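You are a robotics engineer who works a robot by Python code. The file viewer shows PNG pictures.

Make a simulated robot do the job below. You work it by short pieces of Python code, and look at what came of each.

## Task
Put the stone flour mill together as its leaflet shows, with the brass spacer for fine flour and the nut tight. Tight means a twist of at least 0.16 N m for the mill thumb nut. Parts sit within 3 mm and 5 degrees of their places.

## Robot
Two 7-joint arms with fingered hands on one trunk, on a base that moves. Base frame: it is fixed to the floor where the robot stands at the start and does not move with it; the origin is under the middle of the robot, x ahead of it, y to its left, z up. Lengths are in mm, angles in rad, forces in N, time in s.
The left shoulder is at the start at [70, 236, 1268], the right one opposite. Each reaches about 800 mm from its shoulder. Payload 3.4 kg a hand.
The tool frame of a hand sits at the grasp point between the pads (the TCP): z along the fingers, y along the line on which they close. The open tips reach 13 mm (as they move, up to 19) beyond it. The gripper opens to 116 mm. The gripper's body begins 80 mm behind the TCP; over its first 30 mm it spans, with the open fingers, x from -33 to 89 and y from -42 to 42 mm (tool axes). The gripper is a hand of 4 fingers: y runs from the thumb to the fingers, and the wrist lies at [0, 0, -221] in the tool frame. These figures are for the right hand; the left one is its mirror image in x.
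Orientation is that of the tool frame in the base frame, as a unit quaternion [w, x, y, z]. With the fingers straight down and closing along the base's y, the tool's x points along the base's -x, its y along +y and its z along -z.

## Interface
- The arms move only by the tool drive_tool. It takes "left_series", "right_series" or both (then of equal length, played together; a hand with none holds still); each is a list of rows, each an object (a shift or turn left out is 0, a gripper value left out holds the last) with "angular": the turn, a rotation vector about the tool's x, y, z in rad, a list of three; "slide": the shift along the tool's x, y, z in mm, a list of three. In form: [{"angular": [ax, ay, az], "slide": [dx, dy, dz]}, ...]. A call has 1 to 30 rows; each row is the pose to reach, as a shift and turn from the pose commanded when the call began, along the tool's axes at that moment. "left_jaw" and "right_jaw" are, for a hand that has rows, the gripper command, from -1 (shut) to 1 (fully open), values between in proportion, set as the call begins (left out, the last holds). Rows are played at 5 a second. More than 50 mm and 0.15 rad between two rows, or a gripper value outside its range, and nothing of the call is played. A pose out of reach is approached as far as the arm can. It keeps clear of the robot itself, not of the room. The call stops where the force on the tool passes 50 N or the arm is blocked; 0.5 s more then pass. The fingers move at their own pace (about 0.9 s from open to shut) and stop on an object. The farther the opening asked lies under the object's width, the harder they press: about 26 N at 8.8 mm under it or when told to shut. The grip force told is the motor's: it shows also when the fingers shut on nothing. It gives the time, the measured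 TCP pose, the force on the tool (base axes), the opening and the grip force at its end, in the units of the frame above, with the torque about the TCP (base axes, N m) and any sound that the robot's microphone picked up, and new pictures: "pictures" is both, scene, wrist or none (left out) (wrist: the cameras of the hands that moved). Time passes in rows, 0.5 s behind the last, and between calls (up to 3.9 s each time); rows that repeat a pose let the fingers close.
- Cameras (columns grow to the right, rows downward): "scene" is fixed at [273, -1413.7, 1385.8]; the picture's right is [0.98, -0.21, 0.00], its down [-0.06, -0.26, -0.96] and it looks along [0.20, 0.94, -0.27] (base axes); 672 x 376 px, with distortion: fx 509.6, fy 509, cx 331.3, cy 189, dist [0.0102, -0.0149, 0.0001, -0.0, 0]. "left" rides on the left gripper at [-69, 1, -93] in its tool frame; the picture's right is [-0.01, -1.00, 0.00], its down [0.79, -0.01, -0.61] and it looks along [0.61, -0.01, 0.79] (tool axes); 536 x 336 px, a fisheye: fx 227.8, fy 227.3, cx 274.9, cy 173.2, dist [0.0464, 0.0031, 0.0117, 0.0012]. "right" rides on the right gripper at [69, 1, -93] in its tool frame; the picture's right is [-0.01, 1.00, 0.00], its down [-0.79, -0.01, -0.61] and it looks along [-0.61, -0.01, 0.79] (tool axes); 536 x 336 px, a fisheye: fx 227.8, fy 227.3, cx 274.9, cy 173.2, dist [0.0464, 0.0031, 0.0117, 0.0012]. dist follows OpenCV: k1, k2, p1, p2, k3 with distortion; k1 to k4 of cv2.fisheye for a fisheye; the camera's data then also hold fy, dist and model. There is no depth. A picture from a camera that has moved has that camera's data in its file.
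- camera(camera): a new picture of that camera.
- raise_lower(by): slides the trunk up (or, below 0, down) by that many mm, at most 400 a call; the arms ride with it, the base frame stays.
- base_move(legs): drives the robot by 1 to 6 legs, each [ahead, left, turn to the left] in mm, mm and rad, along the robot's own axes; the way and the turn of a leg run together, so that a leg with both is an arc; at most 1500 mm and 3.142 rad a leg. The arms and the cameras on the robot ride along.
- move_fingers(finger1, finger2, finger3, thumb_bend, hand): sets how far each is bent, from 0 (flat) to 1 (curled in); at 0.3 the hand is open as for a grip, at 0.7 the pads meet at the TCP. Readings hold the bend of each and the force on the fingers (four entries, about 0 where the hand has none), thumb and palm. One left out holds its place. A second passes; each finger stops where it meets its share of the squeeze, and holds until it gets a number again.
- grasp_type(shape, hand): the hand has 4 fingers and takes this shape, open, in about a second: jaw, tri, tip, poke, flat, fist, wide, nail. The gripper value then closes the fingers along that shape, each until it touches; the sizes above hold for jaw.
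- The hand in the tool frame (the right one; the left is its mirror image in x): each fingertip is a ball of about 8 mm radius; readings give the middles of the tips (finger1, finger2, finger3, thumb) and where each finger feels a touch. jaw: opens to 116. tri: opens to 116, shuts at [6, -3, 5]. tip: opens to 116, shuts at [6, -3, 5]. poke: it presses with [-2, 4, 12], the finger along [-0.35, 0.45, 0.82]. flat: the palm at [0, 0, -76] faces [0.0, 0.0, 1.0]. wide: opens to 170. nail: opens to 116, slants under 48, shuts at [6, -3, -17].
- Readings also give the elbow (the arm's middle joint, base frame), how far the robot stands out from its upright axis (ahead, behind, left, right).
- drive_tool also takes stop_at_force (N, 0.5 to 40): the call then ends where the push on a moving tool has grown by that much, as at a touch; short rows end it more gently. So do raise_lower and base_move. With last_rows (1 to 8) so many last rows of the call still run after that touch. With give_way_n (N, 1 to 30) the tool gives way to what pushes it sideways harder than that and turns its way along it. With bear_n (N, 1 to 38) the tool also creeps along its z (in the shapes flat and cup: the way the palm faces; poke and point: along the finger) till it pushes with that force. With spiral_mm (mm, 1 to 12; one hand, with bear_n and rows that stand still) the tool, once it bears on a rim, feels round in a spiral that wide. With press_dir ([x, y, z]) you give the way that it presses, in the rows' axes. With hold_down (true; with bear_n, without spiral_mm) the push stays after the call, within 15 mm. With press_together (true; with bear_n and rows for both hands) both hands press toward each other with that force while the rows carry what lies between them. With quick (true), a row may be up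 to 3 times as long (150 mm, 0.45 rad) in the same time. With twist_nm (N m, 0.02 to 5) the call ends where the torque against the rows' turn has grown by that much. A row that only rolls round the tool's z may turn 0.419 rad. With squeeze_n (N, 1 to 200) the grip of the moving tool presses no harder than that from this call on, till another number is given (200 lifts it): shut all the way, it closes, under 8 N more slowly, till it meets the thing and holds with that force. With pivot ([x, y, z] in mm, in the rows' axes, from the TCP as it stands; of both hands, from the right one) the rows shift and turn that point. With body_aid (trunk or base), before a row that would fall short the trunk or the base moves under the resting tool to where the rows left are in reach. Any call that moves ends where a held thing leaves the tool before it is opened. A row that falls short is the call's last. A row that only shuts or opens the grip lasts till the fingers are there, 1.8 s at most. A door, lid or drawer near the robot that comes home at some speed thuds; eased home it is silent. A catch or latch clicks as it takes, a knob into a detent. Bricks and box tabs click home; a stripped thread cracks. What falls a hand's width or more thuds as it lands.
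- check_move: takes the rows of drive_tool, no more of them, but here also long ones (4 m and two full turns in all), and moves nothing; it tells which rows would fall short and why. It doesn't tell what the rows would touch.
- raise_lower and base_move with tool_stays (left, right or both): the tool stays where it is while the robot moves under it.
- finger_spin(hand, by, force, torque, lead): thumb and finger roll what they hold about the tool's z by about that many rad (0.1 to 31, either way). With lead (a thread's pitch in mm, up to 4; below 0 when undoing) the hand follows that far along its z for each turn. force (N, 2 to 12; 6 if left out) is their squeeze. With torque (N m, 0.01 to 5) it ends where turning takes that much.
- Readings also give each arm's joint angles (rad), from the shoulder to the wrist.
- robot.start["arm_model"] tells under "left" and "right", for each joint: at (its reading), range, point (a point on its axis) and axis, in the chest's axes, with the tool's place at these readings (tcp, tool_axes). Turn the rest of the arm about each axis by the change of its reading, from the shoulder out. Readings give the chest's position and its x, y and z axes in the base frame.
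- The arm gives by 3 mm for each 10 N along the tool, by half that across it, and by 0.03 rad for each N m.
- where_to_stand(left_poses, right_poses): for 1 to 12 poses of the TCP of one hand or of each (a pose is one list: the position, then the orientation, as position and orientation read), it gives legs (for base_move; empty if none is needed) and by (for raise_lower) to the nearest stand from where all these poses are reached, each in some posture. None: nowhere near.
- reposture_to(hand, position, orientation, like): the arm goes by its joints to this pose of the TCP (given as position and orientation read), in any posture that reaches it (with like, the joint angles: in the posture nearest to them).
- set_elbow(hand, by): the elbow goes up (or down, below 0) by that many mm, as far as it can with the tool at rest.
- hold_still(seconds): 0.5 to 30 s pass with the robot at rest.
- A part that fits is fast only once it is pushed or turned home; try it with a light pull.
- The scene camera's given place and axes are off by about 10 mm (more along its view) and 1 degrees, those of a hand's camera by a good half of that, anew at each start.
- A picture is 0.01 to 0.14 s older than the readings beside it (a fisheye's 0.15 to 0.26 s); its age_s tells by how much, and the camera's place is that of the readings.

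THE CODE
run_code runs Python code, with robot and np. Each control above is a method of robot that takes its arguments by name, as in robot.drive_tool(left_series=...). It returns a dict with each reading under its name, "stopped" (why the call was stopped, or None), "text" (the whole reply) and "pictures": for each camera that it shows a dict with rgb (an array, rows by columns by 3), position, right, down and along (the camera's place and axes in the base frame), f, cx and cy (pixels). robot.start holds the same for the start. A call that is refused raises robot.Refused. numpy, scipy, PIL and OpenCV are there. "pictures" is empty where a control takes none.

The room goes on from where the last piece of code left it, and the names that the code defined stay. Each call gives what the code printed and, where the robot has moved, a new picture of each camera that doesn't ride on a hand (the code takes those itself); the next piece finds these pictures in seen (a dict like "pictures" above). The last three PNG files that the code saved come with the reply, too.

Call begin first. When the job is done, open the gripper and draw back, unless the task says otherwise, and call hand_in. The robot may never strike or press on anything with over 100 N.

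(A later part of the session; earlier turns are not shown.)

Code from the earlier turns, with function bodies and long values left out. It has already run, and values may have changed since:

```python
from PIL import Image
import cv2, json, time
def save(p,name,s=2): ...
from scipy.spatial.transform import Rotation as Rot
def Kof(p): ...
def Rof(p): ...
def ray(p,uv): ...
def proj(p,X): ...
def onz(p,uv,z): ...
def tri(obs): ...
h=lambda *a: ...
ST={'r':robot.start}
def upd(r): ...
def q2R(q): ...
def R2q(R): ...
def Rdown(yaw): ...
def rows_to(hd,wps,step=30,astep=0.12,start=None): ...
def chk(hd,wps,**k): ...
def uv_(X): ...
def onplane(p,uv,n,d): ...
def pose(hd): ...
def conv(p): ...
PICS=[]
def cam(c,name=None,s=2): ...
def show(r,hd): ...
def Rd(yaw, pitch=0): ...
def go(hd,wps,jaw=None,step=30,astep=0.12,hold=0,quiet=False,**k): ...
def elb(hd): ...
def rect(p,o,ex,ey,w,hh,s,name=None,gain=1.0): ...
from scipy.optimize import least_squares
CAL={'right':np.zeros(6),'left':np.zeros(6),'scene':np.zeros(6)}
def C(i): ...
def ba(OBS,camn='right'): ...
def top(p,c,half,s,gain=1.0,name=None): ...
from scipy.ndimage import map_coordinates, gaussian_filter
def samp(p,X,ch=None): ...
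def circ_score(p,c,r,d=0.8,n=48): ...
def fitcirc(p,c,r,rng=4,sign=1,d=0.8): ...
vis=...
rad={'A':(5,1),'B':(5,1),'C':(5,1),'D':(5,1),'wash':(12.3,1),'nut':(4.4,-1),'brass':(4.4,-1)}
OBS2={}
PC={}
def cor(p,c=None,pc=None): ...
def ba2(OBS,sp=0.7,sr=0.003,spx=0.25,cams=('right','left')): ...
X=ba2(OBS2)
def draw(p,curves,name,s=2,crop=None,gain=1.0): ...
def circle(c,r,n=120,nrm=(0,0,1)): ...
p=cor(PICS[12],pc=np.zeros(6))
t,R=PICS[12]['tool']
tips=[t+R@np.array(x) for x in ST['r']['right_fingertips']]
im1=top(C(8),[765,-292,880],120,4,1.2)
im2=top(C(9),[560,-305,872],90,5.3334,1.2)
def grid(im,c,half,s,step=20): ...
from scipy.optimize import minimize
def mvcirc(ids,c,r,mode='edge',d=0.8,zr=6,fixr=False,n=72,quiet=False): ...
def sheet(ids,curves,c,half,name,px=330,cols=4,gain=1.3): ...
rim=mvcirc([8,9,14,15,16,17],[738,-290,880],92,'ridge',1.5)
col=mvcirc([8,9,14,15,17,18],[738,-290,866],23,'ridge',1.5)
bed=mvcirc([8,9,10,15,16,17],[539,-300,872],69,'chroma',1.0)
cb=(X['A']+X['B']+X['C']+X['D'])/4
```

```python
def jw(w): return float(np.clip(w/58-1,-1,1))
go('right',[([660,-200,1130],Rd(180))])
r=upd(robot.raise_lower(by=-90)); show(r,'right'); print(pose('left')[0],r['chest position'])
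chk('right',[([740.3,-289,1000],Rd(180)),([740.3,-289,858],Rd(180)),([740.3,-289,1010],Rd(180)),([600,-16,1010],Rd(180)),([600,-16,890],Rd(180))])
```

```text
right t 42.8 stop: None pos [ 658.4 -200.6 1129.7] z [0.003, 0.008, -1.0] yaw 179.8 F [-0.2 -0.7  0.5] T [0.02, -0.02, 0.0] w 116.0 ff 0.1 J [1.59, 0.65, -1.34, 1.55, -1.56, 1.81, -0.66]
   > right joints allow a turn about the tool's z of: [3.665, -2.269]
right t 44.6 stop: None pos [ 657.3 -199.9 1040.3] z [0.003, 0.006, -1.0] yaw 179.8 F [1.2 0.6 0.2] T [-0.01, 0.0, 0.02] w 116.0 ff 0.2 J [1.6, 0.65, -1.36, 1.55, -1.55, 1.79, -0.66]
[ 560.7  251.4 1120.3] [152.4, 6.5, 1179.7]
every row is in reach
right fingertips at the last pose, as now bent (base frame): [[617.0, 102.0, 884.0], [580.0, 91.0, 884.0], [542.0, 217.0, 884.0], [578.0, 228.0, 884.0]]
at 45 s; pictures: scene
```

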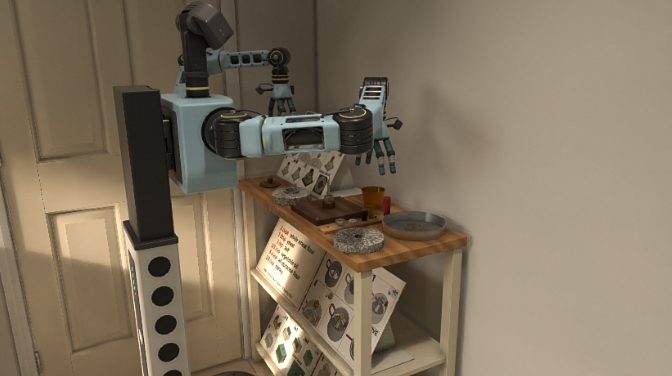

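```python
def rel(hd,d=(0,0,0),rot=(0,0,0),jaw=None,step=30,astep=0.12,hold=0,quiet=False,pivot=None,**k):
    # shift d and rotation vector rot (deg) in table axes, relative to the commanded pose
    p,R=pose(hd); d=np.array(d,float); rv=np.radians(np.array(rot,float))
    Ru=R
    if abs(R[2,2]+1)<2e-4:   # nearly vertical: ignore reading noise in tilt
        Ru=Rdown(np.arctan2(-R[0,1],R[1,1]))
    n=int(max(1,np.ceil(np.linalg.norm(d)/step),np.ceil(np.linalg.norm(rv)/astep)))
    rows=[{'slide':[float(x) for x in Ru.T@d*i/n],'angular':[float(x) for x in Ru.T@rv*i/n]} for i in range(1,n+1)]
    rows+=[rows[-1]]*hold
    a={hd+'_series':rows}
    if jaw is not None: a[hd+'_jaw']=jaw
    if pivot is not None: a['pivot']=[float(x) for x in pivot]
    r=upd(robot.drive_tool(**a,**k))
    if not quiet: show(r,hd)
    return r
def fing(hd):
    r=ST['r']; print('bend',r[hd+'_bend'],'ff',r[hd+'_finger forces'],'tips',r[hd+'_fingertips'],{k:v for k,v in r.items() if k.startswith(hd) and 'touch' in k})
def tipsW(hd):
    t,R=pose(hd); return [t+R@np.array(x) for x in ST['r'][hd+'_fingertips']]
go('right',[([740.3,-289,980],Rd(180))],jaw=jw(64))
go('right',[([740.3,-289,900],Rd(180))],step=20,hold=2); fing('right')
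a=cam('right'); p=cor(a)
c2=mvcirc([p],col[:3],col[3],'ridge',1.5,zr=0,fixr=True)
draw(p,[circle(col[:3],col[3],40),circle(rim[:3],rim[3])]+[circle([x[0],x[1],856],8,20) for x in tipsW('right')],'d',2);
```

```text
right t 46.1 stop: None pos [ 739.1 -288.6  979.8] z [0.001, 0.006, -1.0] yaw 179.8 F [-0.9 -0.6  0.1] T [-0.02, -0.02, 0.04] w 60.8 ff 0.0 J [1.53, 0.61, -1.41, 1.11, -1.66, 1.67, -1.08]
   > right joints allow a turn about the tool's z of: [4.014, -1.92]
right t 47.5 stop: None pos [ 740.9 -290.2  898.3] z [-0.003, -0.008, -1.0] yaw -179.6 F [-0.   0.3 -1.2] T [0.01, -0.01, -0.01] w 63.4 ff 0.0 J [1.4, 0.59, -1.46, 1.08, -1.71, 1.52, -1.09]
   > right joints allow a turn about the tool's z of: [4.014, -1.745]
bend [0.48, 0.48, 0.48, 0.48] ff [0.1, 0.0, 0.0, 0.1, 0.1, 0.1] tips [[18.8, 40.5, 5.0], [-19.6, 38.8, 4.8], [-18.9, -38.5, 5.5], [19.3, -40.5, 4.9]] {}
circ [ 740.3 -287.5  861.3   23.9] -0.669
at 47 s; pictures: scene, d.png
```

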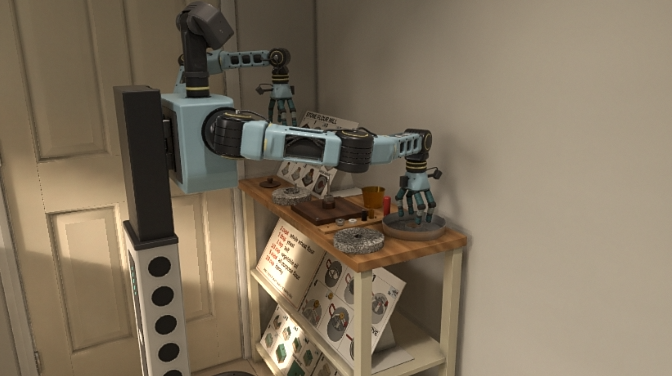

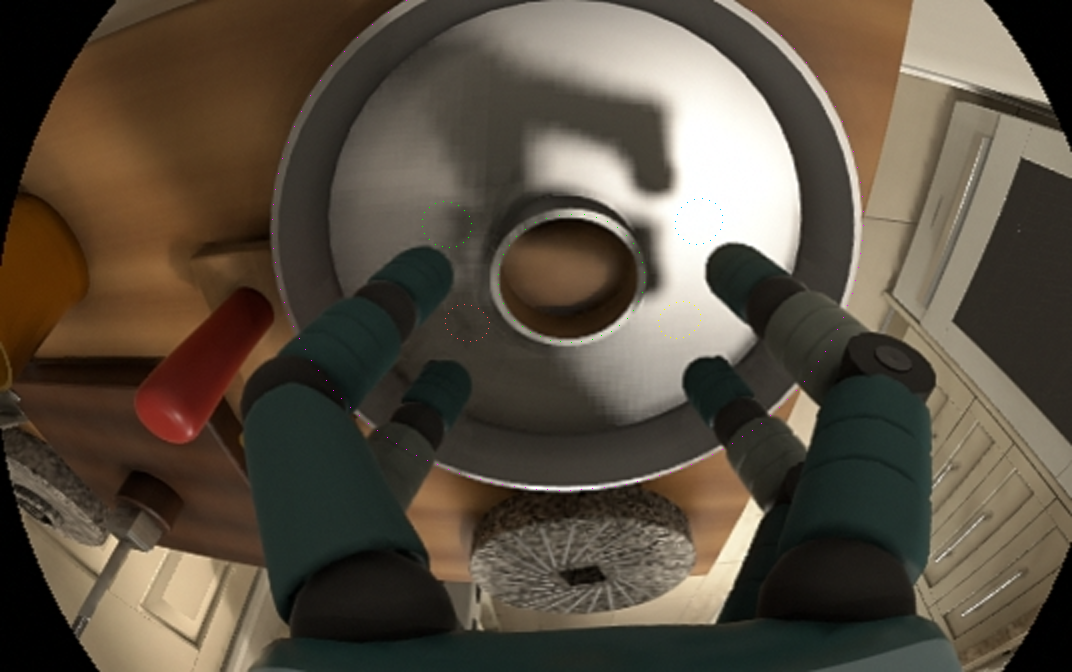

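```python
EST={}
def est(hd):
    if hd not in EST: EST[hd]=pose(hd)+(1,)
    return EST[hd][:2]
def after(hd,r,pt,Rt,k):
    pm,Rm=pose(hd); n=EST[hd][2]
    if r['stopped'] or any(x in k for x in('bear_n','give_way_n')) or np.linalg.norm(pm-pt)>8:
        EST[hd]=(pm,Rm,1)
    else:
        g=max(1/(n+1),0.2); EST[hd]=(pt+g*(pm-pt),Rt@Rot.from_rotvec(g*Rot.from_matrix(Rt.T@Rm).as_rotvec()).as_matrix(),n+1)
def go(hd,wps,jaw=None,step=30,astep=0.12,hold=0,quiet=False,**k):
    if not isinstance(wps,list): wps=[wps]
    s=est(hd); rows=rows_to(hd,wps,step,astep,start=s)
    rows+= [rows[-1]]*hold
    if len(rows)>30: raise Exception('too many rows %d'%len(rows))
    a={hd+'_series':rows}
    if jaw is not None: a[hd+'_jaw']=jaw
    r=upd(robot.drive_tool(**a,**k))
    after(hd,r,s[0]+s[1]@np.array(rows[-1]['slide']),s[1]@Rot.from_rotvec(rows[-1]['angular']).as_matrix(),k)
    if not quiet: show(r,hd)
    return r
def rel(hd,d=(0,0,0),rot=(0,0,0),**k):
    p,R=est(hd)
    return go(hd,[(p+np.array(d,float),Rot.from_rotvec(np.radians(np.array(rot,float))).as_matrix()@R)],**k)
EST['right']=(np.array([740.5,-289.3,899]),Rd(180.2)@Rot.from_rotvec([0.003,0,0]).as_matrix(),2)
print(np.round(EST['right'][1][:,2],4).tolist())
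go('right',[([740.3,-288.7,872],Rd(180))],step=10)
r=rel('right',(0,0,-20),step=2,stop_at_force=3); fing('right')
```

```text
[-0.0, 0.003, -1.0]
right t 48.6 stop: None pos [ 741.  -289.5  872. ] z [-0.001, -0.008, -1.0] yaw -179.6 F [0.6 0.2 0.5] T [0.02, 0.02, 0.05] w 63.4 ff 0.0 J [1.36, 0.58, -1.47, 1.04, -1.72, 1.47, -1.11]
   > right joints allow a turn about the tool's z of: [4.189, -1.745]
right t 50.1 stop: stopped in row 5 (right hand): the force on the tool changed by as much as was asked; the commanded pose now lies on the row's line, as far along as the tool got pos [ 742.3 -289.4  866.3] z [-0.001, -0.006, -1.0] yaw -179.8 F [ 0.5 -0.1 -0.2] T [0.01, 0.03, 0.0] w 64.0 ff 0.0 J [1.35, 0.57, -1.47, 1.03, -1.73, 1.46, -1.11]
   > right joints allow a turn about the tool's z of: [4.189, -1.745]
   > stopped in row 5 (right hand): the force on the tool changed by as much as was asked; the commanded pose now lies on the row's line, as far along as the tool got
bend [0.48, 0.48, 0.48, 0.48] ff [0.0, 0.1, 0.1, 0.0, 0.0, 0.0] tips [[18.8, 40.5, 5.0], [-19.6, 38.8, 4.8], [-18.2, -39.8, 5.3], [19.3, -40.5, 4.9]] {}
at 50 s; pictures: scene
```

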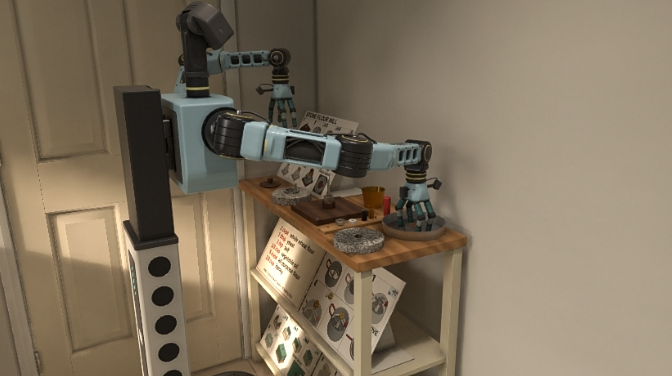

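```python
CAL['right'][:3]+=np.array([0,1.83,-2.37])
for k in X: X[k]=X[k]+[0,0,3]
rim[2]+=3;col[2]+=3;bed[2]+=3;cb=cb+[0,0,3]
r=rel('right',(-0.8,0.3,0),jaw=-1,hold=5,squeeze_n=20); fing('right')
r=rel('right',(0,0,20),step=5,hold=3); fing('right')
a=cam('right','d')
```

```text
right t 52.5 stop: None pos [ 742.2 -288.3  865.8] z [-0.001, -0.006, -1.0] yaw -179.8 F [ 0.2 -0.6  0.5] T [0.0, 0.01, -0.02] w 32.4 ff 14.0 J [1.35, 0.57, -1.47, 1.03, -1.73, 1.46, -1.11]
   > right joints allow a turn about the tool's z of: [4.189, -1.745]
bend [0.61, 0.58, 0.57, 0.59] ff [15.0, 15.5, 15.4, 0.1, 14.2, 0.0] tips [[18.4, 22.2, 4.4], [-19.3, 24.5, 5.2], [-19.3, -25.6, 3.3], [19.0, -21.8, 4.2]] {'right_touch': [[15.3, 18.1, 4.5], [-14.4, 21.7, 5.1], [-14.5, -23.3, 4.9], [16.0, -19.2, 3.4]]}
right t 54.1 stop: None pos [ 740.8 -288.9  888.3] z [-0.001, -0.006, -1.0] yaw -179.8 F [ 0.1 -0.6 -3. ] T [0.0, -0.03, -0.04] w 32.4 ff 20.3 J [1.38, 0.59, -1.46, 1.07, -1.72, 1.5, -1.1]
   > right joints allow a turn about the tool's z of: [4.014, -1.92]
bend [0.61, 0.58, 0.58, 0.59] ff [20.4, 20.6, 19.6, 0.1, 19.4, 0.0] tips [[19.2, 21.0, 3.6], [-19.1, 25.0, 4.1], [-19.3, -25.6, 3.3], [20.2, -21.7, 4.1]] {'right_touch': [[14.9, 17.7, 5.4], [-15.2, 21.8, 3.9], [-14.8, -22.7, 4.4], [15.9, -17.8, 4.7]]}
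pic 20 right [ 808.9 -288.1  980.6]
at 54 s; pictures: scene, d.png
```

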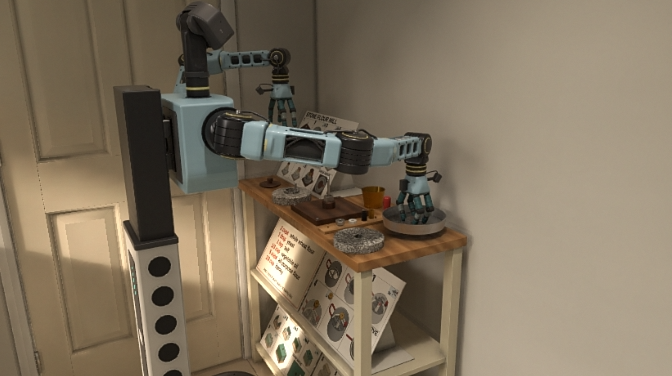

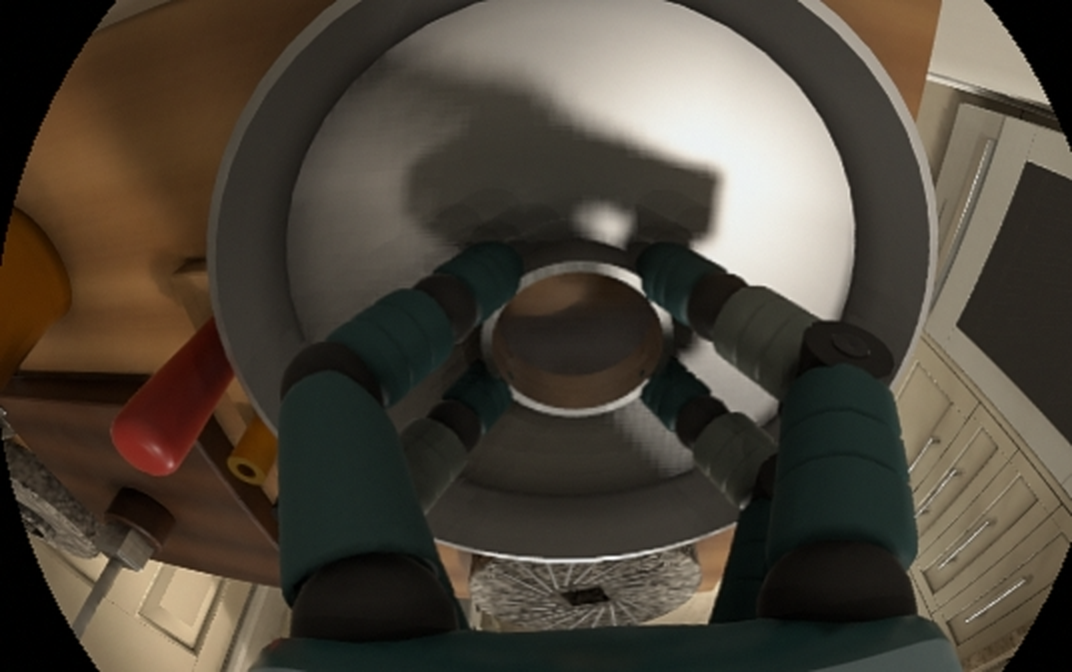

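```python
def intool(p,Xw):
    t,R=p['tool']; return R.T@(np.array(Xw)-t)
p=cor(a); t,R=a['tool']
c2=mvcirc([p],t+[0,0,-2],23.9,'ridge',1.5,zr=1,fixr=True); print(intool(a,c2[:3]))
c3=mvcirc([p],t+[0,0,12],93.9,'ridge',1.5,zr=1,fixr=True); print(intool(a,c3[:3]))
go('right',[([740.3,-289,1020],Rd(180))],step=20)
go('right',[([600.1,-16.3,1020],Rd(180))],step=20,hold=1)
a=cam('right'); p=cor(a); t,R=a['tool']
draw(p,[circle(cb+[0,0,105],4,20),circle(t+R@np.array([-2,0,2]),23.9),circle(t+[0,0,-45],4,20)],'d',2);
```

```text
circ [ 737.3 -288.   885.5   23.9] -0.563
[-3.5 -1.   2.8]
circ [ 737.6 -287.6  900.1   93.9] -0.366
[ -3.2  -1.2 -11.8]
right t 56.1 stop: None pos [ 742.7 -288.  1018.9] z [0.001, -0.006, -1.0] yaw 179.8 F [-0.2  0.1 -1.6] T [-0.03, 0.01, -0.01] w 32.4 ff 20.3 J [1.6, 0.58, -1.39, 1.06, -1.65, 1.75, -1.09]
   > right joints allow a turn about the tool's z of: [4.014, -1.745]
right t 61.1 stop: None pos [ 602.   -15.3 1018.9] z [-0.004, 0.003, -1.0] yaw 179.8 F [ 1.2  0.8 -2.1] T [0.02, 0.03, 0.03] w 32.2 ff 20.2 J [1.57, 0.19, -1.38, 1.48, -1.58, 1.76, -0.27]
   > right joints allow a turn about the tool's z of: [3.316, -2.618]
at 61 s; pictures: scene, d.png
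```

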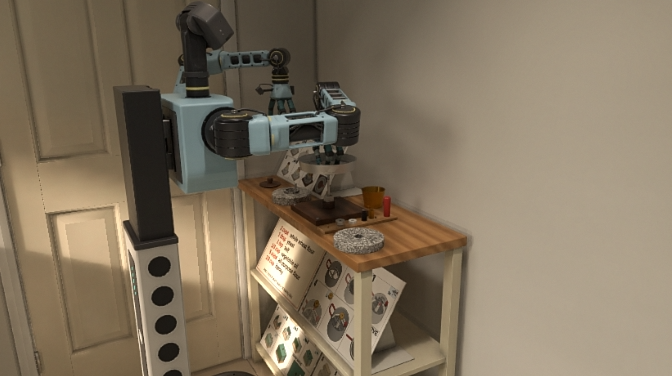

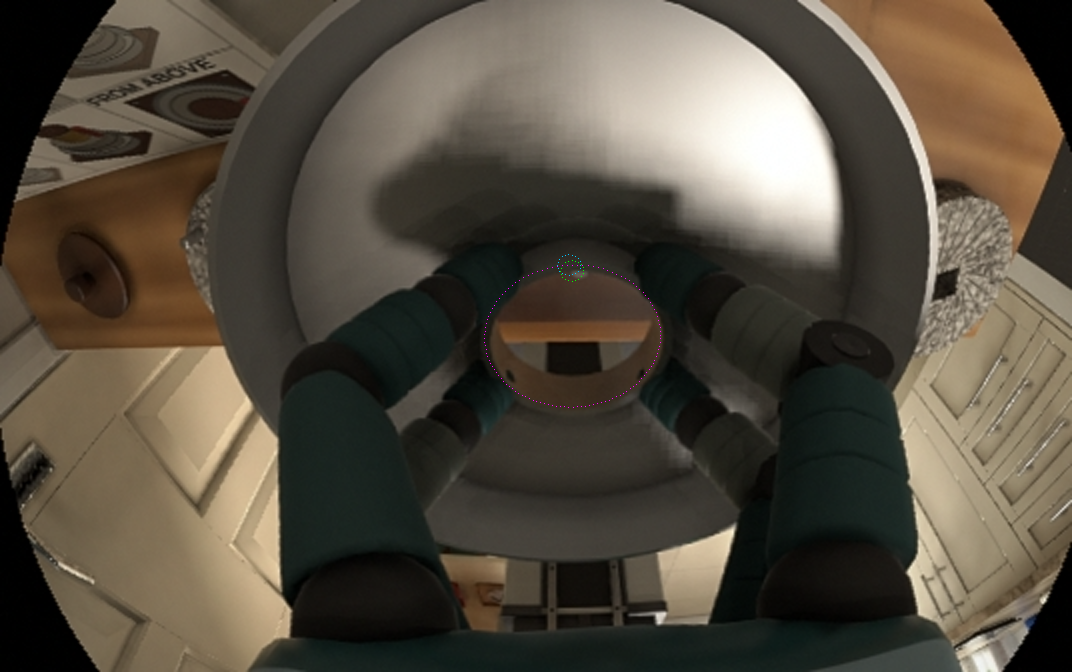

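```python
MOUNT={}
for c in('left','right'):
    ps=[p for p in PICS if p['cam']==c]
    T_=np.array([p['tool'][1].T@(p['position']-p['tool'][0]) for p in ps]); Rs=Rot.from_matrix([p['tool'][1].T@Rof(p) for p in ps])
    MOUNT[c]=(T_.mean(0),Rs.mean().as_matrix()); print(c,np.round(T_.mean(0),2).tolist(),np.round(T_.std(0),2).tolist(),np.round(MOUNT[c][1].T,4).tolist(),np.round((Rs*Rs.mean().inv()).as_rotvec().std(0),4).tolist())
MOUNT['right']=(np.array([69,1,-93.])*0.5+0.5*MOUNT['right'][0],MOUNT['right'][1])
MOUNT['left']=(MOUNT['right'][0]*[-1,1,1],MOUNT['left'][1])
def toolof(p):
    R=Rof(p)@MOUNT[p['cam']][1].T; return p['position']-R@MOUNT[p['cam']][0],R
def intool(p,Xw):
    t,R=toolof(p); return R.T@(np.array(Xw)-t)
def intoolcam(p):
    # the same picture, with the camera given in the tool frame turned to yaw 180 axes (u=x, v=-y, z=-z)
    q=dict(p); F=np.diag([1.,-1,-1]); t,R=MOUNT[p['cam']]; R=F@R
    q['position']=F@t; q['right'],q['down'],q['along']=R[:,0],R[:,1],R[:,2]
    return cor(q,pc=np.zeros(6))
q=intoolcam(a)
c2=mvcirc([q],[-2,0,-2],23.9,'ridge',1.5,zr=1,fixr=True); c3=mvcirc([q],[-2,0,12],93.9,'ridge',1.5,zr=1,fixr=True)
go('right',[([602.1,-16.0,965],Rd(180))],step=10,hold=1,stop_at_force=5)
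a=cam('right'); p=cor(a); t,R=toolof(a); print(t)
draw(p,[circle(cb+[0,0,105],4,30),circle(t+R@(c2[:3]*[1,-1,-1]),23.9),circle(cb+[0,0,88],4,30)],'d',4,(180,100,400,260));
```

```text
left [-68.55, 0.69, -93.86] [0.94, 0.78, 0.53] [[-0.0089, -1.0, 0.0007], [0.795, -0.0074, -0.6066], [0.6066, -0.0048, 0.795]] [0.001, 0.0018, 0.0011]
right [68.88, 0.38, -93.56] [0.98, 1.05, 0.8] [[-0.009, 1.0, 0.0001], [-0.7949, -0.0071, -0.6068], [-0.6067, -0.0055, 0.7949]] [0.0012, 0.0011, 0.0013]
circ [-6.7  0.1 -7.4 23.9] -0.389
circ [-2.7  1.7 14.  93.9] -0.294
right t 64.1 stop: None pos [602.4 -16.5 965.6] z [0.004, -0.003, -1.0] yaw 179.9 F [ 0.4 -0.1 -2. ] T [-0.03, -0.02, 0.0] w 32.2 ff 19.5 J [1.49, 0.2, -1.46, 1.5, -1.66, 1.67, -0.27]
   > right joints allow a turn about the tool's z of: [3.316, -2.618]
[601.4 -16.3 964.1]
at 64 s; pictures: scene, d.png
```

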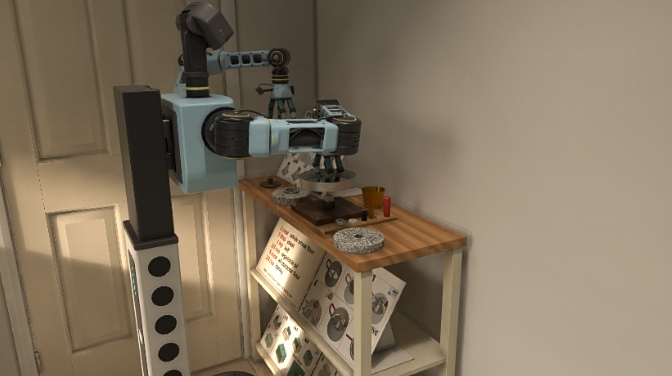

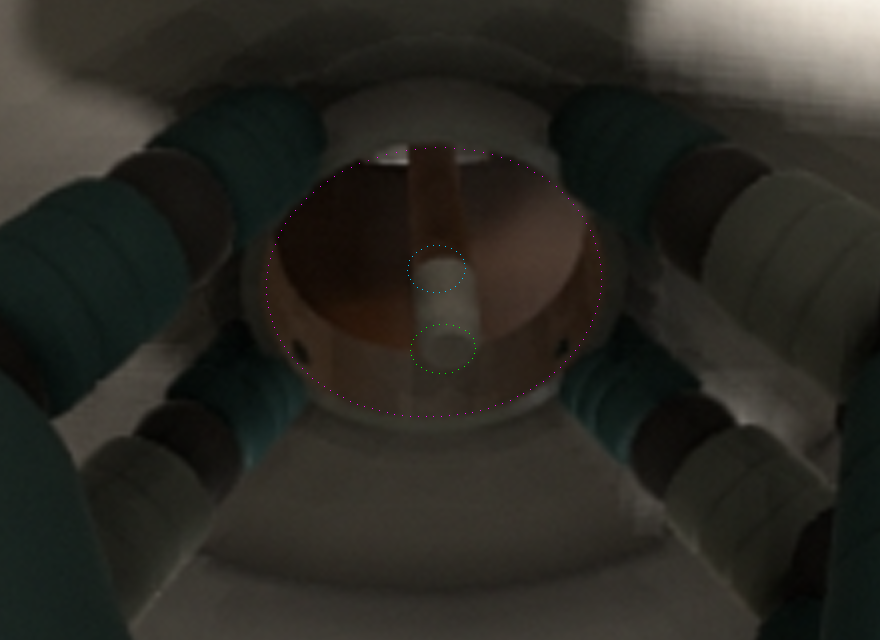

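```python
q=intoolcam(PICS[20])
c2=mvcirc([q],[-2,0,-2],23.9,'ridge',1.5,zr=1,fixr=True)
go('right',[([600.1-c2[0],-16.3-c2[1],918],Rd(180))],step=8,stop_at_force=4)
r=rel('right',(0,0,-32),step=2,stop_at_force=4); fing('right')
a=cam('right'); p=cor(a); t,R=toolof(a); print(t)
draw(p,[circle(cb+[0,0,105],4,30),circle(t+R@(c2[:3]*[1,-1,-1]),23.9),circle(cb+[0,0,19],21,60)],'d',4,(180,100,400,300),2);
```

```text
circ [-2.7  0.3 -2.  23.9] -0.562
right t 66.6 stop: None pos [603.4 -16.3 918.4] z [0.004, -0.003, -1.0] yaw 179.9 F [ 0.  -0.6 -1.4] T [0.02, -0.01, -0.03] w 32.2 ff 20.1 J [1.42, 0.2, -1.52, 1.49, -1.72, 1.59, -0.28]
   > right joints allow a turn about the tool's z of: [3.316, -2.618]
right t 70.0 stop: stopped in row 14 (right hand): the force on the tool changed by as much as was asked; the commanded pose now lies on the row's line, as far along as the tool got pos [602.4 -18.  896.2] z [0.006, -0.003, -1.0] yaw 179.9 F [-0.  -1.1 -1. ] T [0.06, -0.06, 0.01] w 32.3 ff 19.7 J [1.39, 0.2, -1.54, 1.48, -1.75, 1.55, -0.29]
   > right joints allow a turn about the tool's z of: [3.316, -2.618]
   > stopped in row 14 (right hand): the force on the tool changed by as much as was asked; the commanded pose now lies on the row's line, as far along as the tool got
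bend [0.61, 0.59, 0.58, 0.6] ff [23.8, 23.8, 24.9, 0.0, 23.1, 1.9] tips [[19.2, 21.0, 3.6], [-19.4, 25.1, 4.5], [-19.3, -25.6, 3.3], [19.1, -23.0, 4.2]] {'right_touch': [[14.7, 18.2, 3.4], [-15.2, 20.5, 4.0], [-15.1, -22.7, 4.6], [16.8, -17.6, 3.7]]}
[602.4 -17.6 897.6]
at 70 s; pictures: scene, d.png
```

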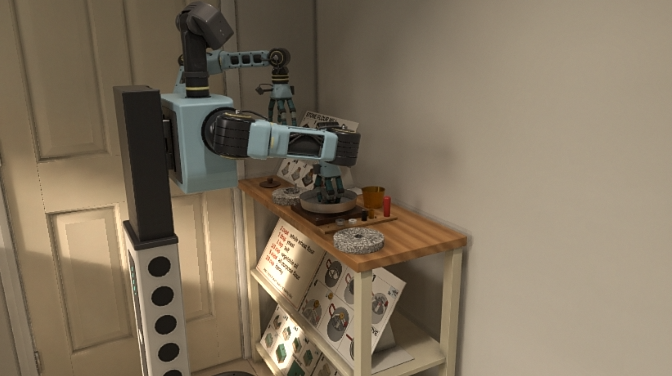

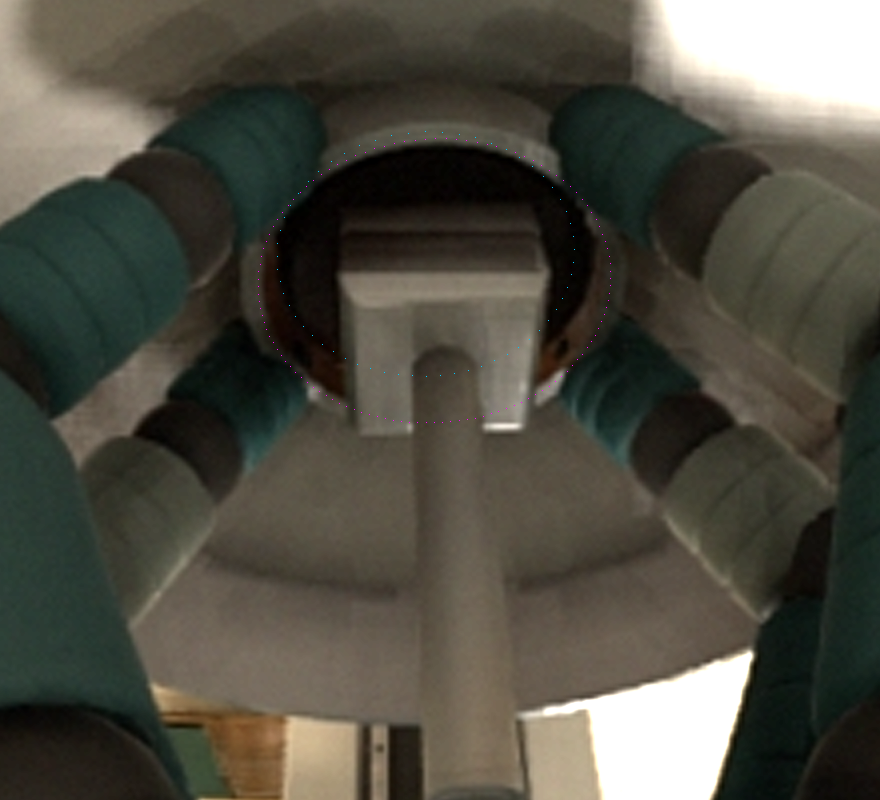

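```python
r=rel('right',(0,0.3,0.5),jaw=-1,hold=4,squeeze_n=1); fing('right')
r=rel('right',(0,0,0),jaw=jw(56),hold=4); fing('right')
go('right',[([602,-16.3,1010],Rd(180))],step=15)
go('right',[([640,-30,1020],Rd(180))],jaw=1,hold=2,squeeze_n=200)
a=cam('right'); p=cor(a); t,R=toolof(a); print(t)
c3=mvcirc([p],[600,-16.3,898],93.9,'ridge',1.5,zr=2,fixr=True)
draw(p,[circle(c3[:3],93.9),circle(cb+[0,0,105],4,30),circle([600.1,-16.3,884],23.9)],'d',2,None,1.3);
```

```text
right t 71.6 stop: None pos [602.4 -18.  896.3] z [0.006, -0.003, -1.0] yaw 179.9 F [-0.6 -0.8 -0.6] T [-0.01, -0.06, 0.01] w 34.1 ff 1.3 J [1.39, 0.2, -1.54, 1.48, -1.75, 1.55, -0.29]
   > right joints allow a turn about the tool's z of: [3.316, -2.618]
bend [0.59, 0.56, 0.56, 0.59] ff [1.2, 2.2, 2.1, 0.1, 2.5, 1.7] tips [[19.3, 24.2, 5.6], [-18.8, 28.3, 5.2], [-18.2, -28.0, 5.6], [19.2, -23.4, 5.3]] {'right_touch': [[14.5, 19.0, 5.0], [-16.1, 22.0, 5.0], [-15.1, -23.8, 5.4], [13.8, -19.8, 4.7]]}
right t 73.6 stop: None pos [602.4 -18.  896.7] z [0.004, -0.003, -1.0] yaw 179.9 F [-0.8 -0.7  0.4] T [-0.01, -0.01, 0.01] w 55.3 ff 0.1 J [1.39, 0.2, -1.54, 1.48, -1.75, 1.55, -0.29]
   > right joints allow a turn about the tool's z of: [3.316, -2.618]
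bend [0.51, 0.51, 0.51, 0.51] ff [0.0, 0.0, 0.1, 0.0, 0.1, 0.7] tips [[18.8, 36.2, 5.4], [-18.8, 36.0, 4.9], [-19.7, -36.5, 5.3], [19.4, -36.2, 5.6]] {}
right t 75.8 stop: None pos [ 603.5  -17.6 1010.1] z [-0.006, -0.001, -1.0] yaw 179.8 F [-0.6 -0.7 -0.4] T [-0.03, -0.02, 0.0] w 55.3 ff 0.0 J [1.56, 0.19, -1.4, 1.48, -1.59, 1.74, -0.28]
   > right joints allow a turn about the tool's z of: [3.316, -2.618]
right t 76.8 stop: None pos [ 640.7  -28.9 1019.4] z [-0.006, 0.001, -1.0] yaw 179.7 F [ 0.4 -0.  -0.5] T [0.01, 0.05, 0.0] w 115.5 ff 0.1 J [1.59, 0.17, -1.4, 1.32, -1.6, 1.74, -0.42]
   > right joints allow a turn about the tool's z of: [3.491, -2.443]
[ 639.6  -28.6 1017.9]
circ [601.  -17.4 897.1  93.9] -0.48
at 77 s; pictures: scene, d.png
```

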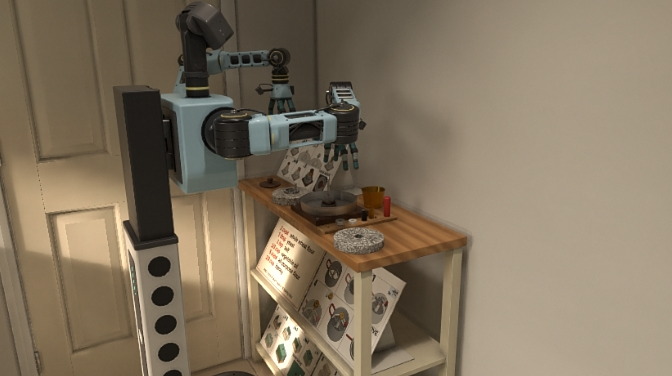

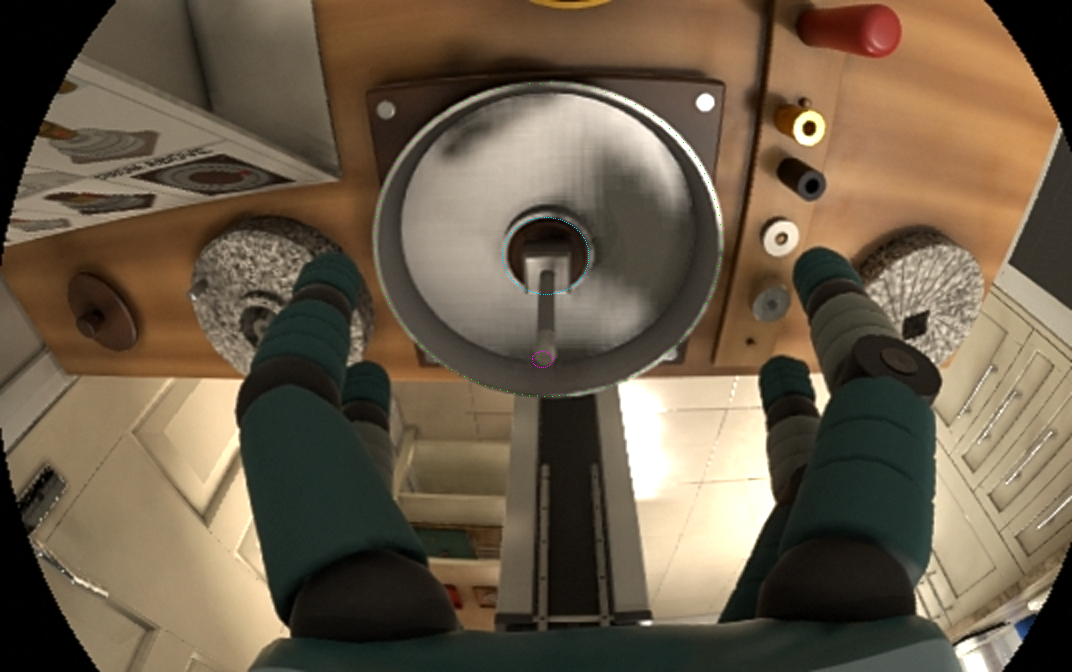

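```python
go('right',[([541,-300,1000],Rd(196.6))],step=35)
r=upd(robot.grasp_type(shape='wide',hand='right')); fing('right'); print(r['right_grip_width'])
r=rel('right',(0,0,0),jaw=jw(116*140/170),hold=3); fing('right')
go('right',[([541,-300,920],Rd(196.6))],jaw=1,step=20,hold=2); fing('right')
a=cam('right'); p=cor(a); t,R=toolof(a); print(t)
c3=mvcirc([p],bed[:3],70.5,'chroma',1,zr=0)
def square(c,w,ang,n=12):
    e1=np.array([np.cos(np.radians(ang)),np.sin(np.radians(ang)),0]);e2=np.array([-e1[1],e1[0],0]); s=np.linspace(-1,1,n)[:,None]
    return np.vstack([np.array(c)+w/2*(e1*k+e2*s) for k in(1,-1)]+[np.array(c)+w/2*(e2*k+e1*s) for k in(1,-1)])
draw(p,[circle(c3[:3],c3[3]),square(c3[:3],24.5,16.6)],'d',2,None,1.0);
im=top(p,c3[:3],25,16,1.3); Image.fromarray(grid(im,c3[:3],25,16,10)).save('t1.png')
```

```text
right t 79.9 stop: None pos [ 541.4 -298.9  999.1] z [0.0, 0.0, -1.0] yaw -163.4 F [-0.3 -0.5  0.7] T [0.02, 0.02, 0.04] w 116.0 ff 0.2 J [1.44, 1.22, -1.29, 2.14, -1.52, 1.73, -0.94]
   > right joints allow a turn about the tool's z of: [3.84, -1.92]
bend [0.0, 0.0, 0.0, 0.0] ff [0.1, 0.0, 0.0, 0.0, 0.0, 0.0] tips [[19.5, 92.7, -11.9], [-19.4, 92.5, -13.3], [-18.7, -94.0, -12.9], [18.7, -94.1, -13.0]] {}
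169.4
right t 82.3 stop: None pos [ 541.3 -298.9  999.1] z [0.0, 0.0, -1.0] yaw -163.4 F [-0.  -0.4 -0.4] T [-0.01, -0.01, 0.0] w 139.9 ff 0.1 J [1.44, 1.22, -1.29, 2.14, -1.52, 1.73, -0.94]
   > right joints allow a turn about the tool's z of: [3.84, -1.92]
bend [0.18, 0.18, 0.17, 0.31] ff [0.0, 0.0, 0.0, 0.0, 0.0, 0.1] tips [[19.0, 77.6, -2.2], [-19.1, 78.2, -1.8], [-19.1, -77.6, -3.0], [19.1, -77.8, -2.3]] {}
right t 83.7 stop: None pos [ 540.1 -302.2  919.1] z [-0.002, 0.0, -1.0] yaw -163.4 F [-0.7 -0.3  0.5] T [0.01, -0.0, 0.03] w 167.1 ff 0.0 J [1.28, 1.24, -1.38, 2.15, -1.7, 1.55, -0.95]
   > right joints allow a turn about the tool's z of: [3.84, -1.92]
bend [0.0, 0.0, 0.0, 0.1] ff [0.0, 0.1, 0.1, 0.0, 0.0, 0.0] tips [[19.0, 95.4, -13.5], [-18.6, 94.9, -13.9], [-19.0, -94.5, -13.2], [18.7, -91.1, -11.0]] {}
[ 538.3 -301.1  919.1]
circ [ 542.7 -298.2  871.    69.1] -0.295
at 84 s; pictures: scene, d.png, t1.png
```

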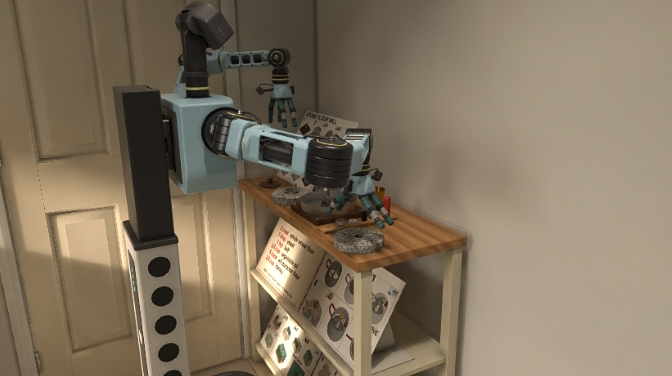

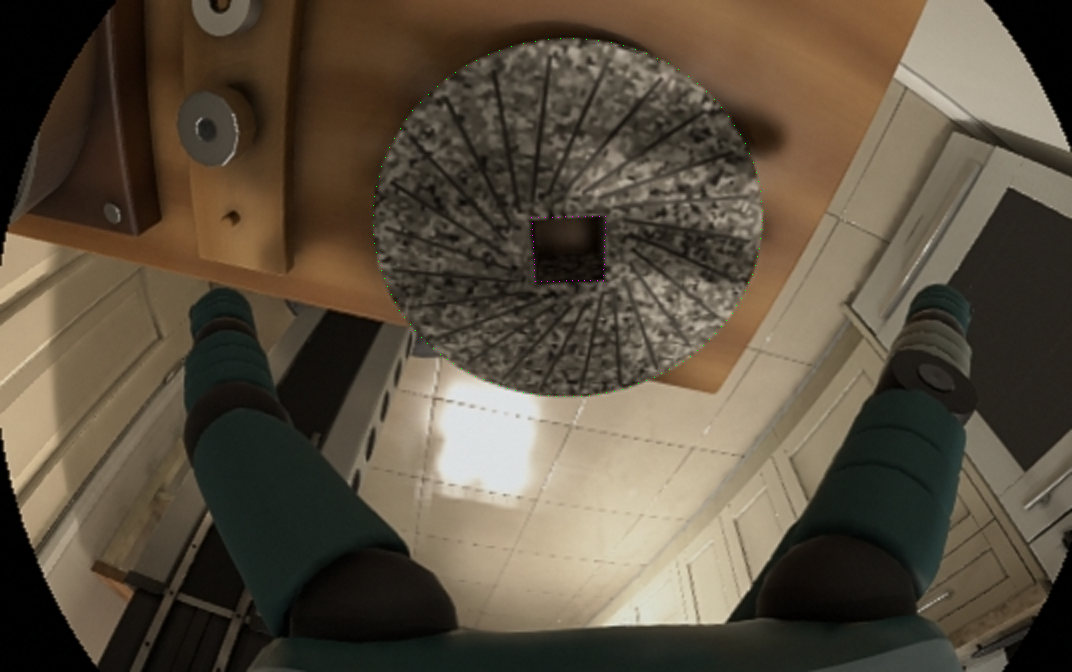

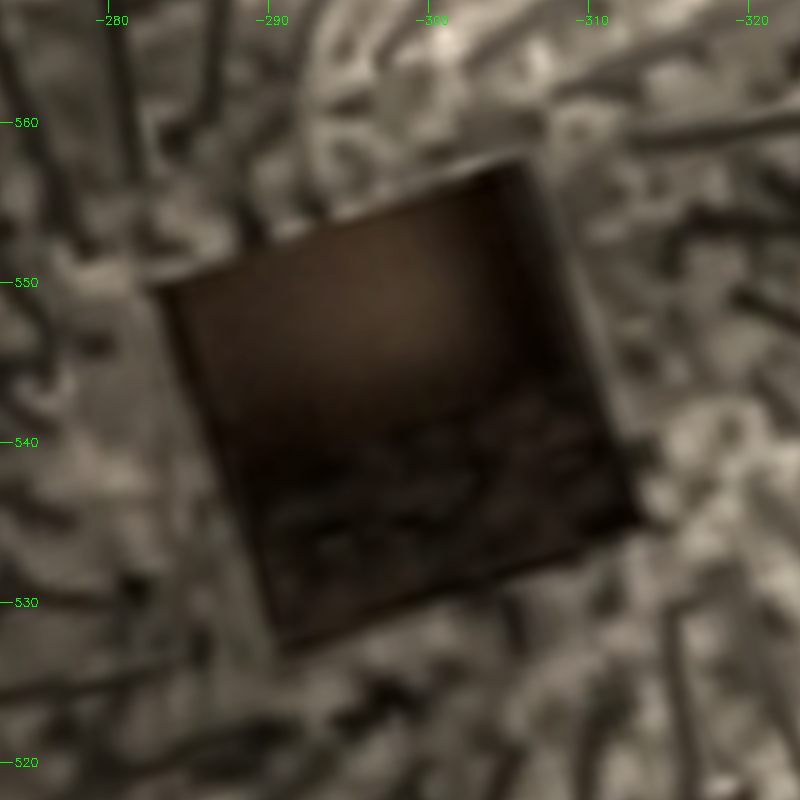

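```python
go('right',[([541.8,-299,900],Rd(199.3))],jaw=jw(116*158/170),step=20,hold=2)
go('right',[([541.8,-299,862.5],Rd(199.3))],step=8,stop_at_force=5); fing('right')
r=rel('right',(0,0,0),jaw=-1,hold=6); fing('right')
r=rel('right',(0,0,15),step=3,hold=4); fing('right')
a=cam('right','d')
```

```text
right t 84.8 stop: None pos [ 539.1 -298.   899.5] z [-0.004, -0.0, -1.0] yaw -160.9 F [ 0.1 -0.   0. ] T [-0.0, -0.01, -0.03] w 155.2 ff 0.1 J [1.24, 1.22, -1.4, 2.14, -1.74, 1.51, -0.99]
   > right joints allow a turn about the tool's z of: [4.014, -1.92]
right t 86.8 stop: None pos [ 542.7 -298.   861. ] z [-0.004, -0.0, -1.0] yaw -160.9 F [-0.4 -0.2  1.1] T [-0.0, 0.02, 0.01] w 155.9 ff 0.0 J [1.22, 1.19, -1.5, 2.09, -1.81, 1.42, -0.99]
   > right joints allow a turn about the tool's z of: [4.014, -1.92]
bend [0.06, 0.06, 0.08, 0.28] ff [0.0, 0.0, 0.0, 0.0, 0.1, 0.0] tips [[18.7, 88.6, -9.1], [-19.3, 87.7, -9.0], [-19.2, -85.5, -8.5], [19.2, -86.5, -6.8]] {}
right t 89.4 stop: None pos [ 542.7 -297.7  863.3] z [-0.002, 0.002, -1.0] yaw -160.9 F [-0.2  1.2  4. ] T [-0.01, 0.02, -0.02] w 139.3 ff 26.0 J [1.22, 1.19, -1.49, 2.09, -1.81, 1.42, -0.99]
   > right joints allow a turn about the tool's z of: [4.014, -1.92]
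bend [0.18, 0.18, 0.22, 0.32] ff [24.7, 25.7, 26.0, 0.0, 25.3, 0.0] tips [[18.6, 76.4, -2.1], [-19.2, 76.6, -3.0], [-19.0, -74.0, -0.6], [19.6, -73.4, -0.2]] {'right_touch': [[18.2, 69.1, -11.1], [-17.4, 70.7, -10.7], [-18.3, -65.6, -10.5], [17.7, -65.7, -10.6]]}
right t 92.0 stop: stopped in row 9 (right hand): the held thing left the tool; the commanded pose is now the measured one pos [ 541.4 -295.2  884. ] z [-0.0, 0.002, -1.0] yaw -160.6 F [-1.2  2.3 12.2] T [-0.04, 0.01, 0.02] w 11.0 ff 0.1 J [1.25, 1.2, -1.46, 2.11, -1.77, 1.46, -0.99]
   > right joints allow a turn about the tool's z of: [4.014, -1.92]
   > stopped in row 9 (right hand): the held thing left the tool; the commanded pose is now the measured one
bend [0.73, 0.72, 0.67, 0.66] ff [4.7, 6.9, 0.1, 0.0, 0.0, 0.0] tips [[18.9, 3.4, 1.1], [-19.6, 5.2, 1.5], [-19.3, -12.6, 4.1], [18.4, -14.1, 3.5]] {'right_touch': [[18.8, 2.8, 9.8], [-18.1, 4.5, 10.4], None, None]}
pic 26 right [ 606.8 -275.3  977.9]
at 92 s; pictures: scene, d.png
```

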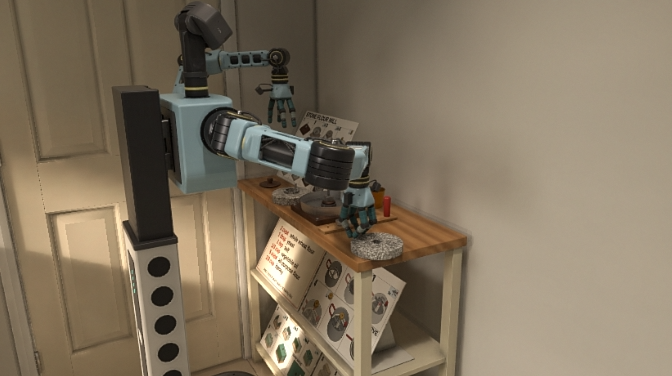

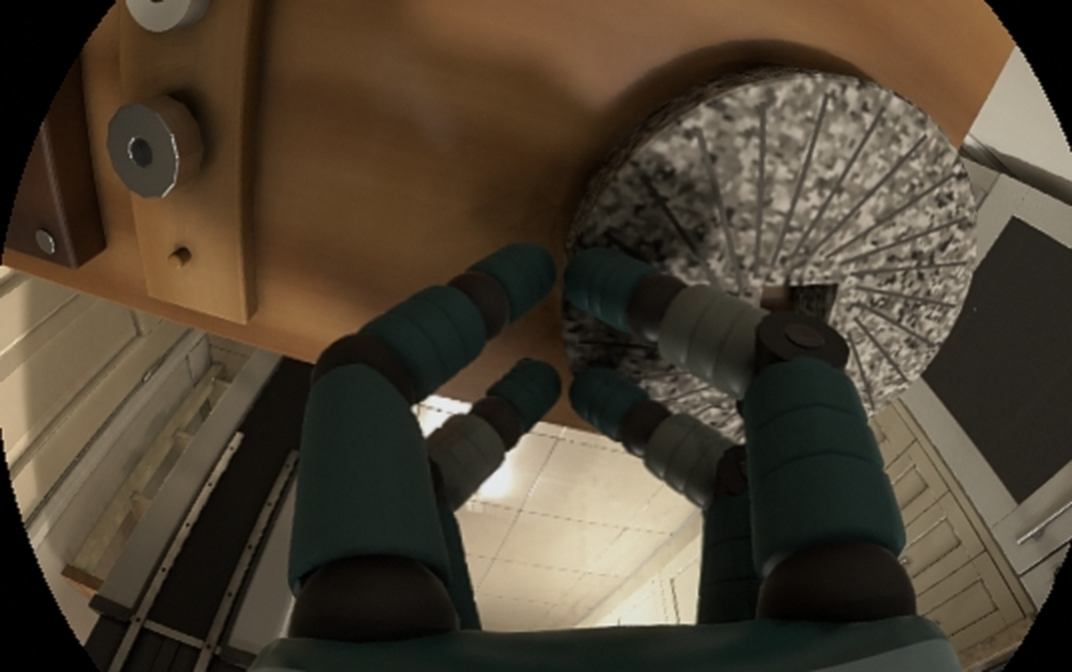

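```python
r=rel('right',(0,0,50),step=10,hold=1); fing('right')
go('right',[([560,-345,950],Rd(180))],jaw=1,step=20,hold=3)
a=cam('right'); p=cor(a); t,R=toolof(a); print(t)
c3=mvcirc([p,C(26)],[560,-355,871],70,'chroma',1.5,zr=1)
draw(p,[circle(c3[:3],c3[3]),square(c3[:3],24.5,19.5)],'d',2,None,1.0);
```

```text
right t 93.8 stop: None pos [ 542.2 -300.3  929.5] z [-0.002, 0.004, -1.0] yaw -160.7 F [-0.8 -0.2  0.4] T [0.01, -0.01, -0.03] w 0.2 ff 26.4 J [1.32, 1.23, -1.39, 2.15, -1.67, 1.57, -0.99]
   > right joints allow a turn about the tool's z of: [4.014, -1.92]
bend [0.73, 0.73, 0.71, 0.7] ff [0.1, 0.0, 0.0, 0.0, 0.0, 0.1] tips [[18.9, 3.0, 3.2], [-18.7, 3.5, 3.1], [-17.9, -6.4, 5.4], [18.7, -7.0, 3.6]] {}
right t 95.1 stop: None pos [ 559.  -344.5  946.6] z [-0.002, -0.002, -1.0] yaw 179.9 F [0.8 0.3 0.2] T [-0.01, 0.01, -0.01] w 169.0 ff 0.1 J [1.34, 1.3, -1.35, 2.05, -1.63, 1.6, -0.82]
   > right joints allow a turn about the tool's z of: [3.84, -2.094]
[ 559.  -345.3  946. ]
circ [ 562.1 -357.2  869.6   72. ] -0.255
at 95 s; pictures: scene, d.png
```

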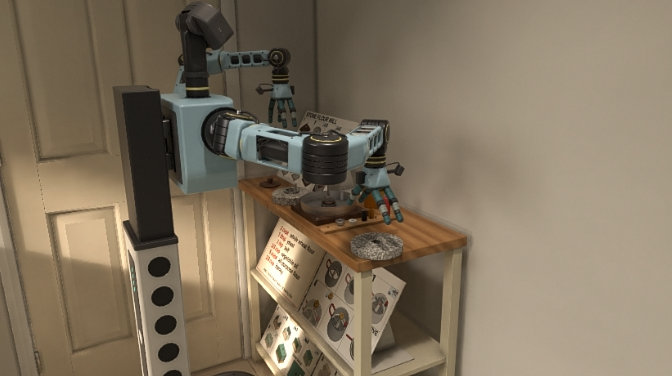

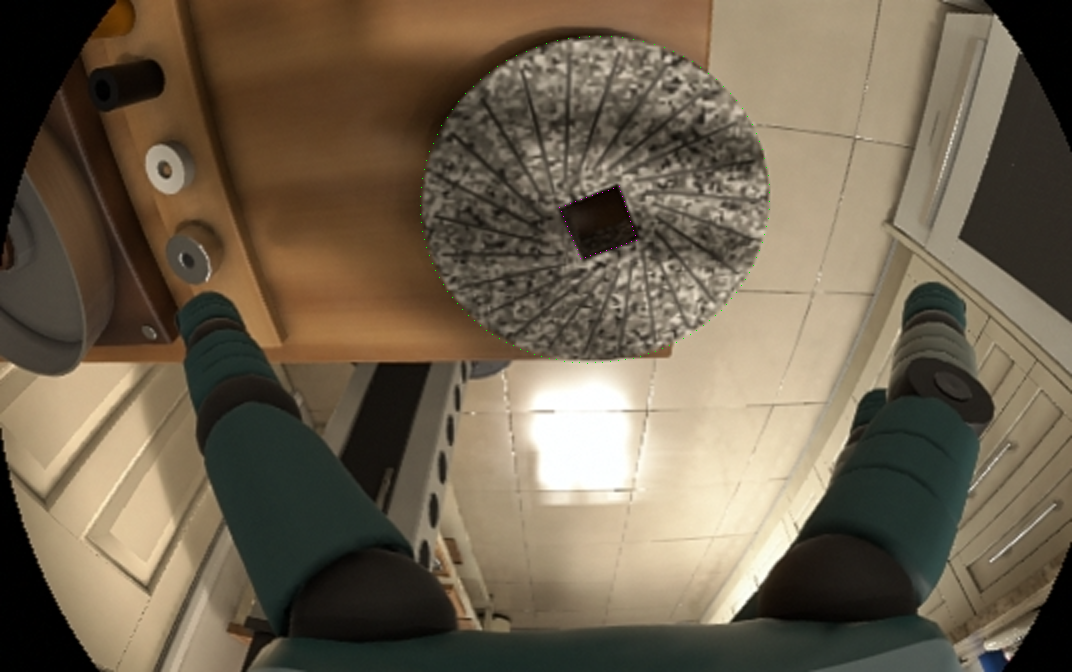

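```python
def jww(w): return float(np.clip(w/85-1,-1,1))
go('right',[([562,-357,900],Rd(155))],jaw=jww(160),step=20,hold=2)
go('right',[([562,-357,862],Rd(155))],step=8,stop_at_force=5)
r=rel('right',(0,0,0),jaw=jww(143),hold=4); fing('right')
r=rel('right',(29,62,0),step=4,stop_at_force=20); fing('right')
a=cam('right','d')
```

```text
right t 96.5 stop: None pos [ 563.3 -357.8  898.8] z [-0.005, -0.007, -1.0] yaw 155.1 F [-0.4  0.1 -1.4] T [0.01, 0.04, 0.02] w 163.0 ff 0.1 J [1.24, 1.3, -1.39, 2.0, -1.71, 1.49, -0.43]
   > right joints allow a turn about the tool's z of: [3.316, -2.443]
right t 98.5 stop: None pos [ 563.5 -357.9  861.9] z [-0.006, 0.0, -1.0] yaw 154.9 F [0.3 0.  0.4] T [0.03, 0.0, 0.0] w 163.0 ff 0.1 J [1.17, 1.28, -1.42, 1.96, -1.77, 1.4, -0.43]
   > right joints allow a turn about the tool's z of: [3.316, -2.443]
right t 100.8 stop: None pos [ 563.5 -357.5  862.4] z [-0.004, -0.0, -1.0] yaw 154.9 F [-0.1  1.5  1.5] T [-0.0, 0.03, -0.05] w 142.7 ff 5.0 J [1.17, 1.28, -1.42, 1.96, -1.77, 1.4, -0.43]
   > right joints allow a turn about the tool's z of: [3.316, -2.443]
bend [0.18, 0.18, 0.17, 0.32] ff [2.5, 2.7, 4.1, 0.0, 2.4, 0.1] tips [[19.0, 77.0, -2.7], [-18.2, 77.0, -2.8], [-17.9, -78.3, -3.6], [17.9, -78.4, -3.2]] {'right_touch': [[17.1, 66.3, -13.3], [-17.7, 66.1, -13.7], [-17.5, -69.0, -12.7], [16.2, -67.8, -12.9]]}
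right t 102.5 stop: stopped in row 7 (right hand): the held thing left the tool; the commanded pose is now the measured one pos [ 569.  -343.3  861.5] z [-0.004, -0.0, -1.0] yaw 154.9 F [-0.6  0.1 -0.1] T [-0.03, 0.01, 0.02] w 143.3 ff 0.0 J [1.17, 1.23, -1.42, 1.96, -1.78, 1.41, -0.4]
   > right joints allow a turn about the tool's z of: [3.316, -2.618]
   > stopped in row 7 (right hand): the held thing left the tool; the commanded pose is now the measured one
bend [0.15, 0.15, 0.14, 0.32] ff [0.2, 0.2, 0.0, 0.0, 0.0, 0.0] tips [[19.1, 79.7, -3.9], [-18.7, 79.8, -3.7], [-19.7, -80.6, -3.2], [19.2, -79.9, -3.1]] {}
pic 28 right [ 631.8 -373.5  954.1]
at 102 s; pictures: scene, d.png
```

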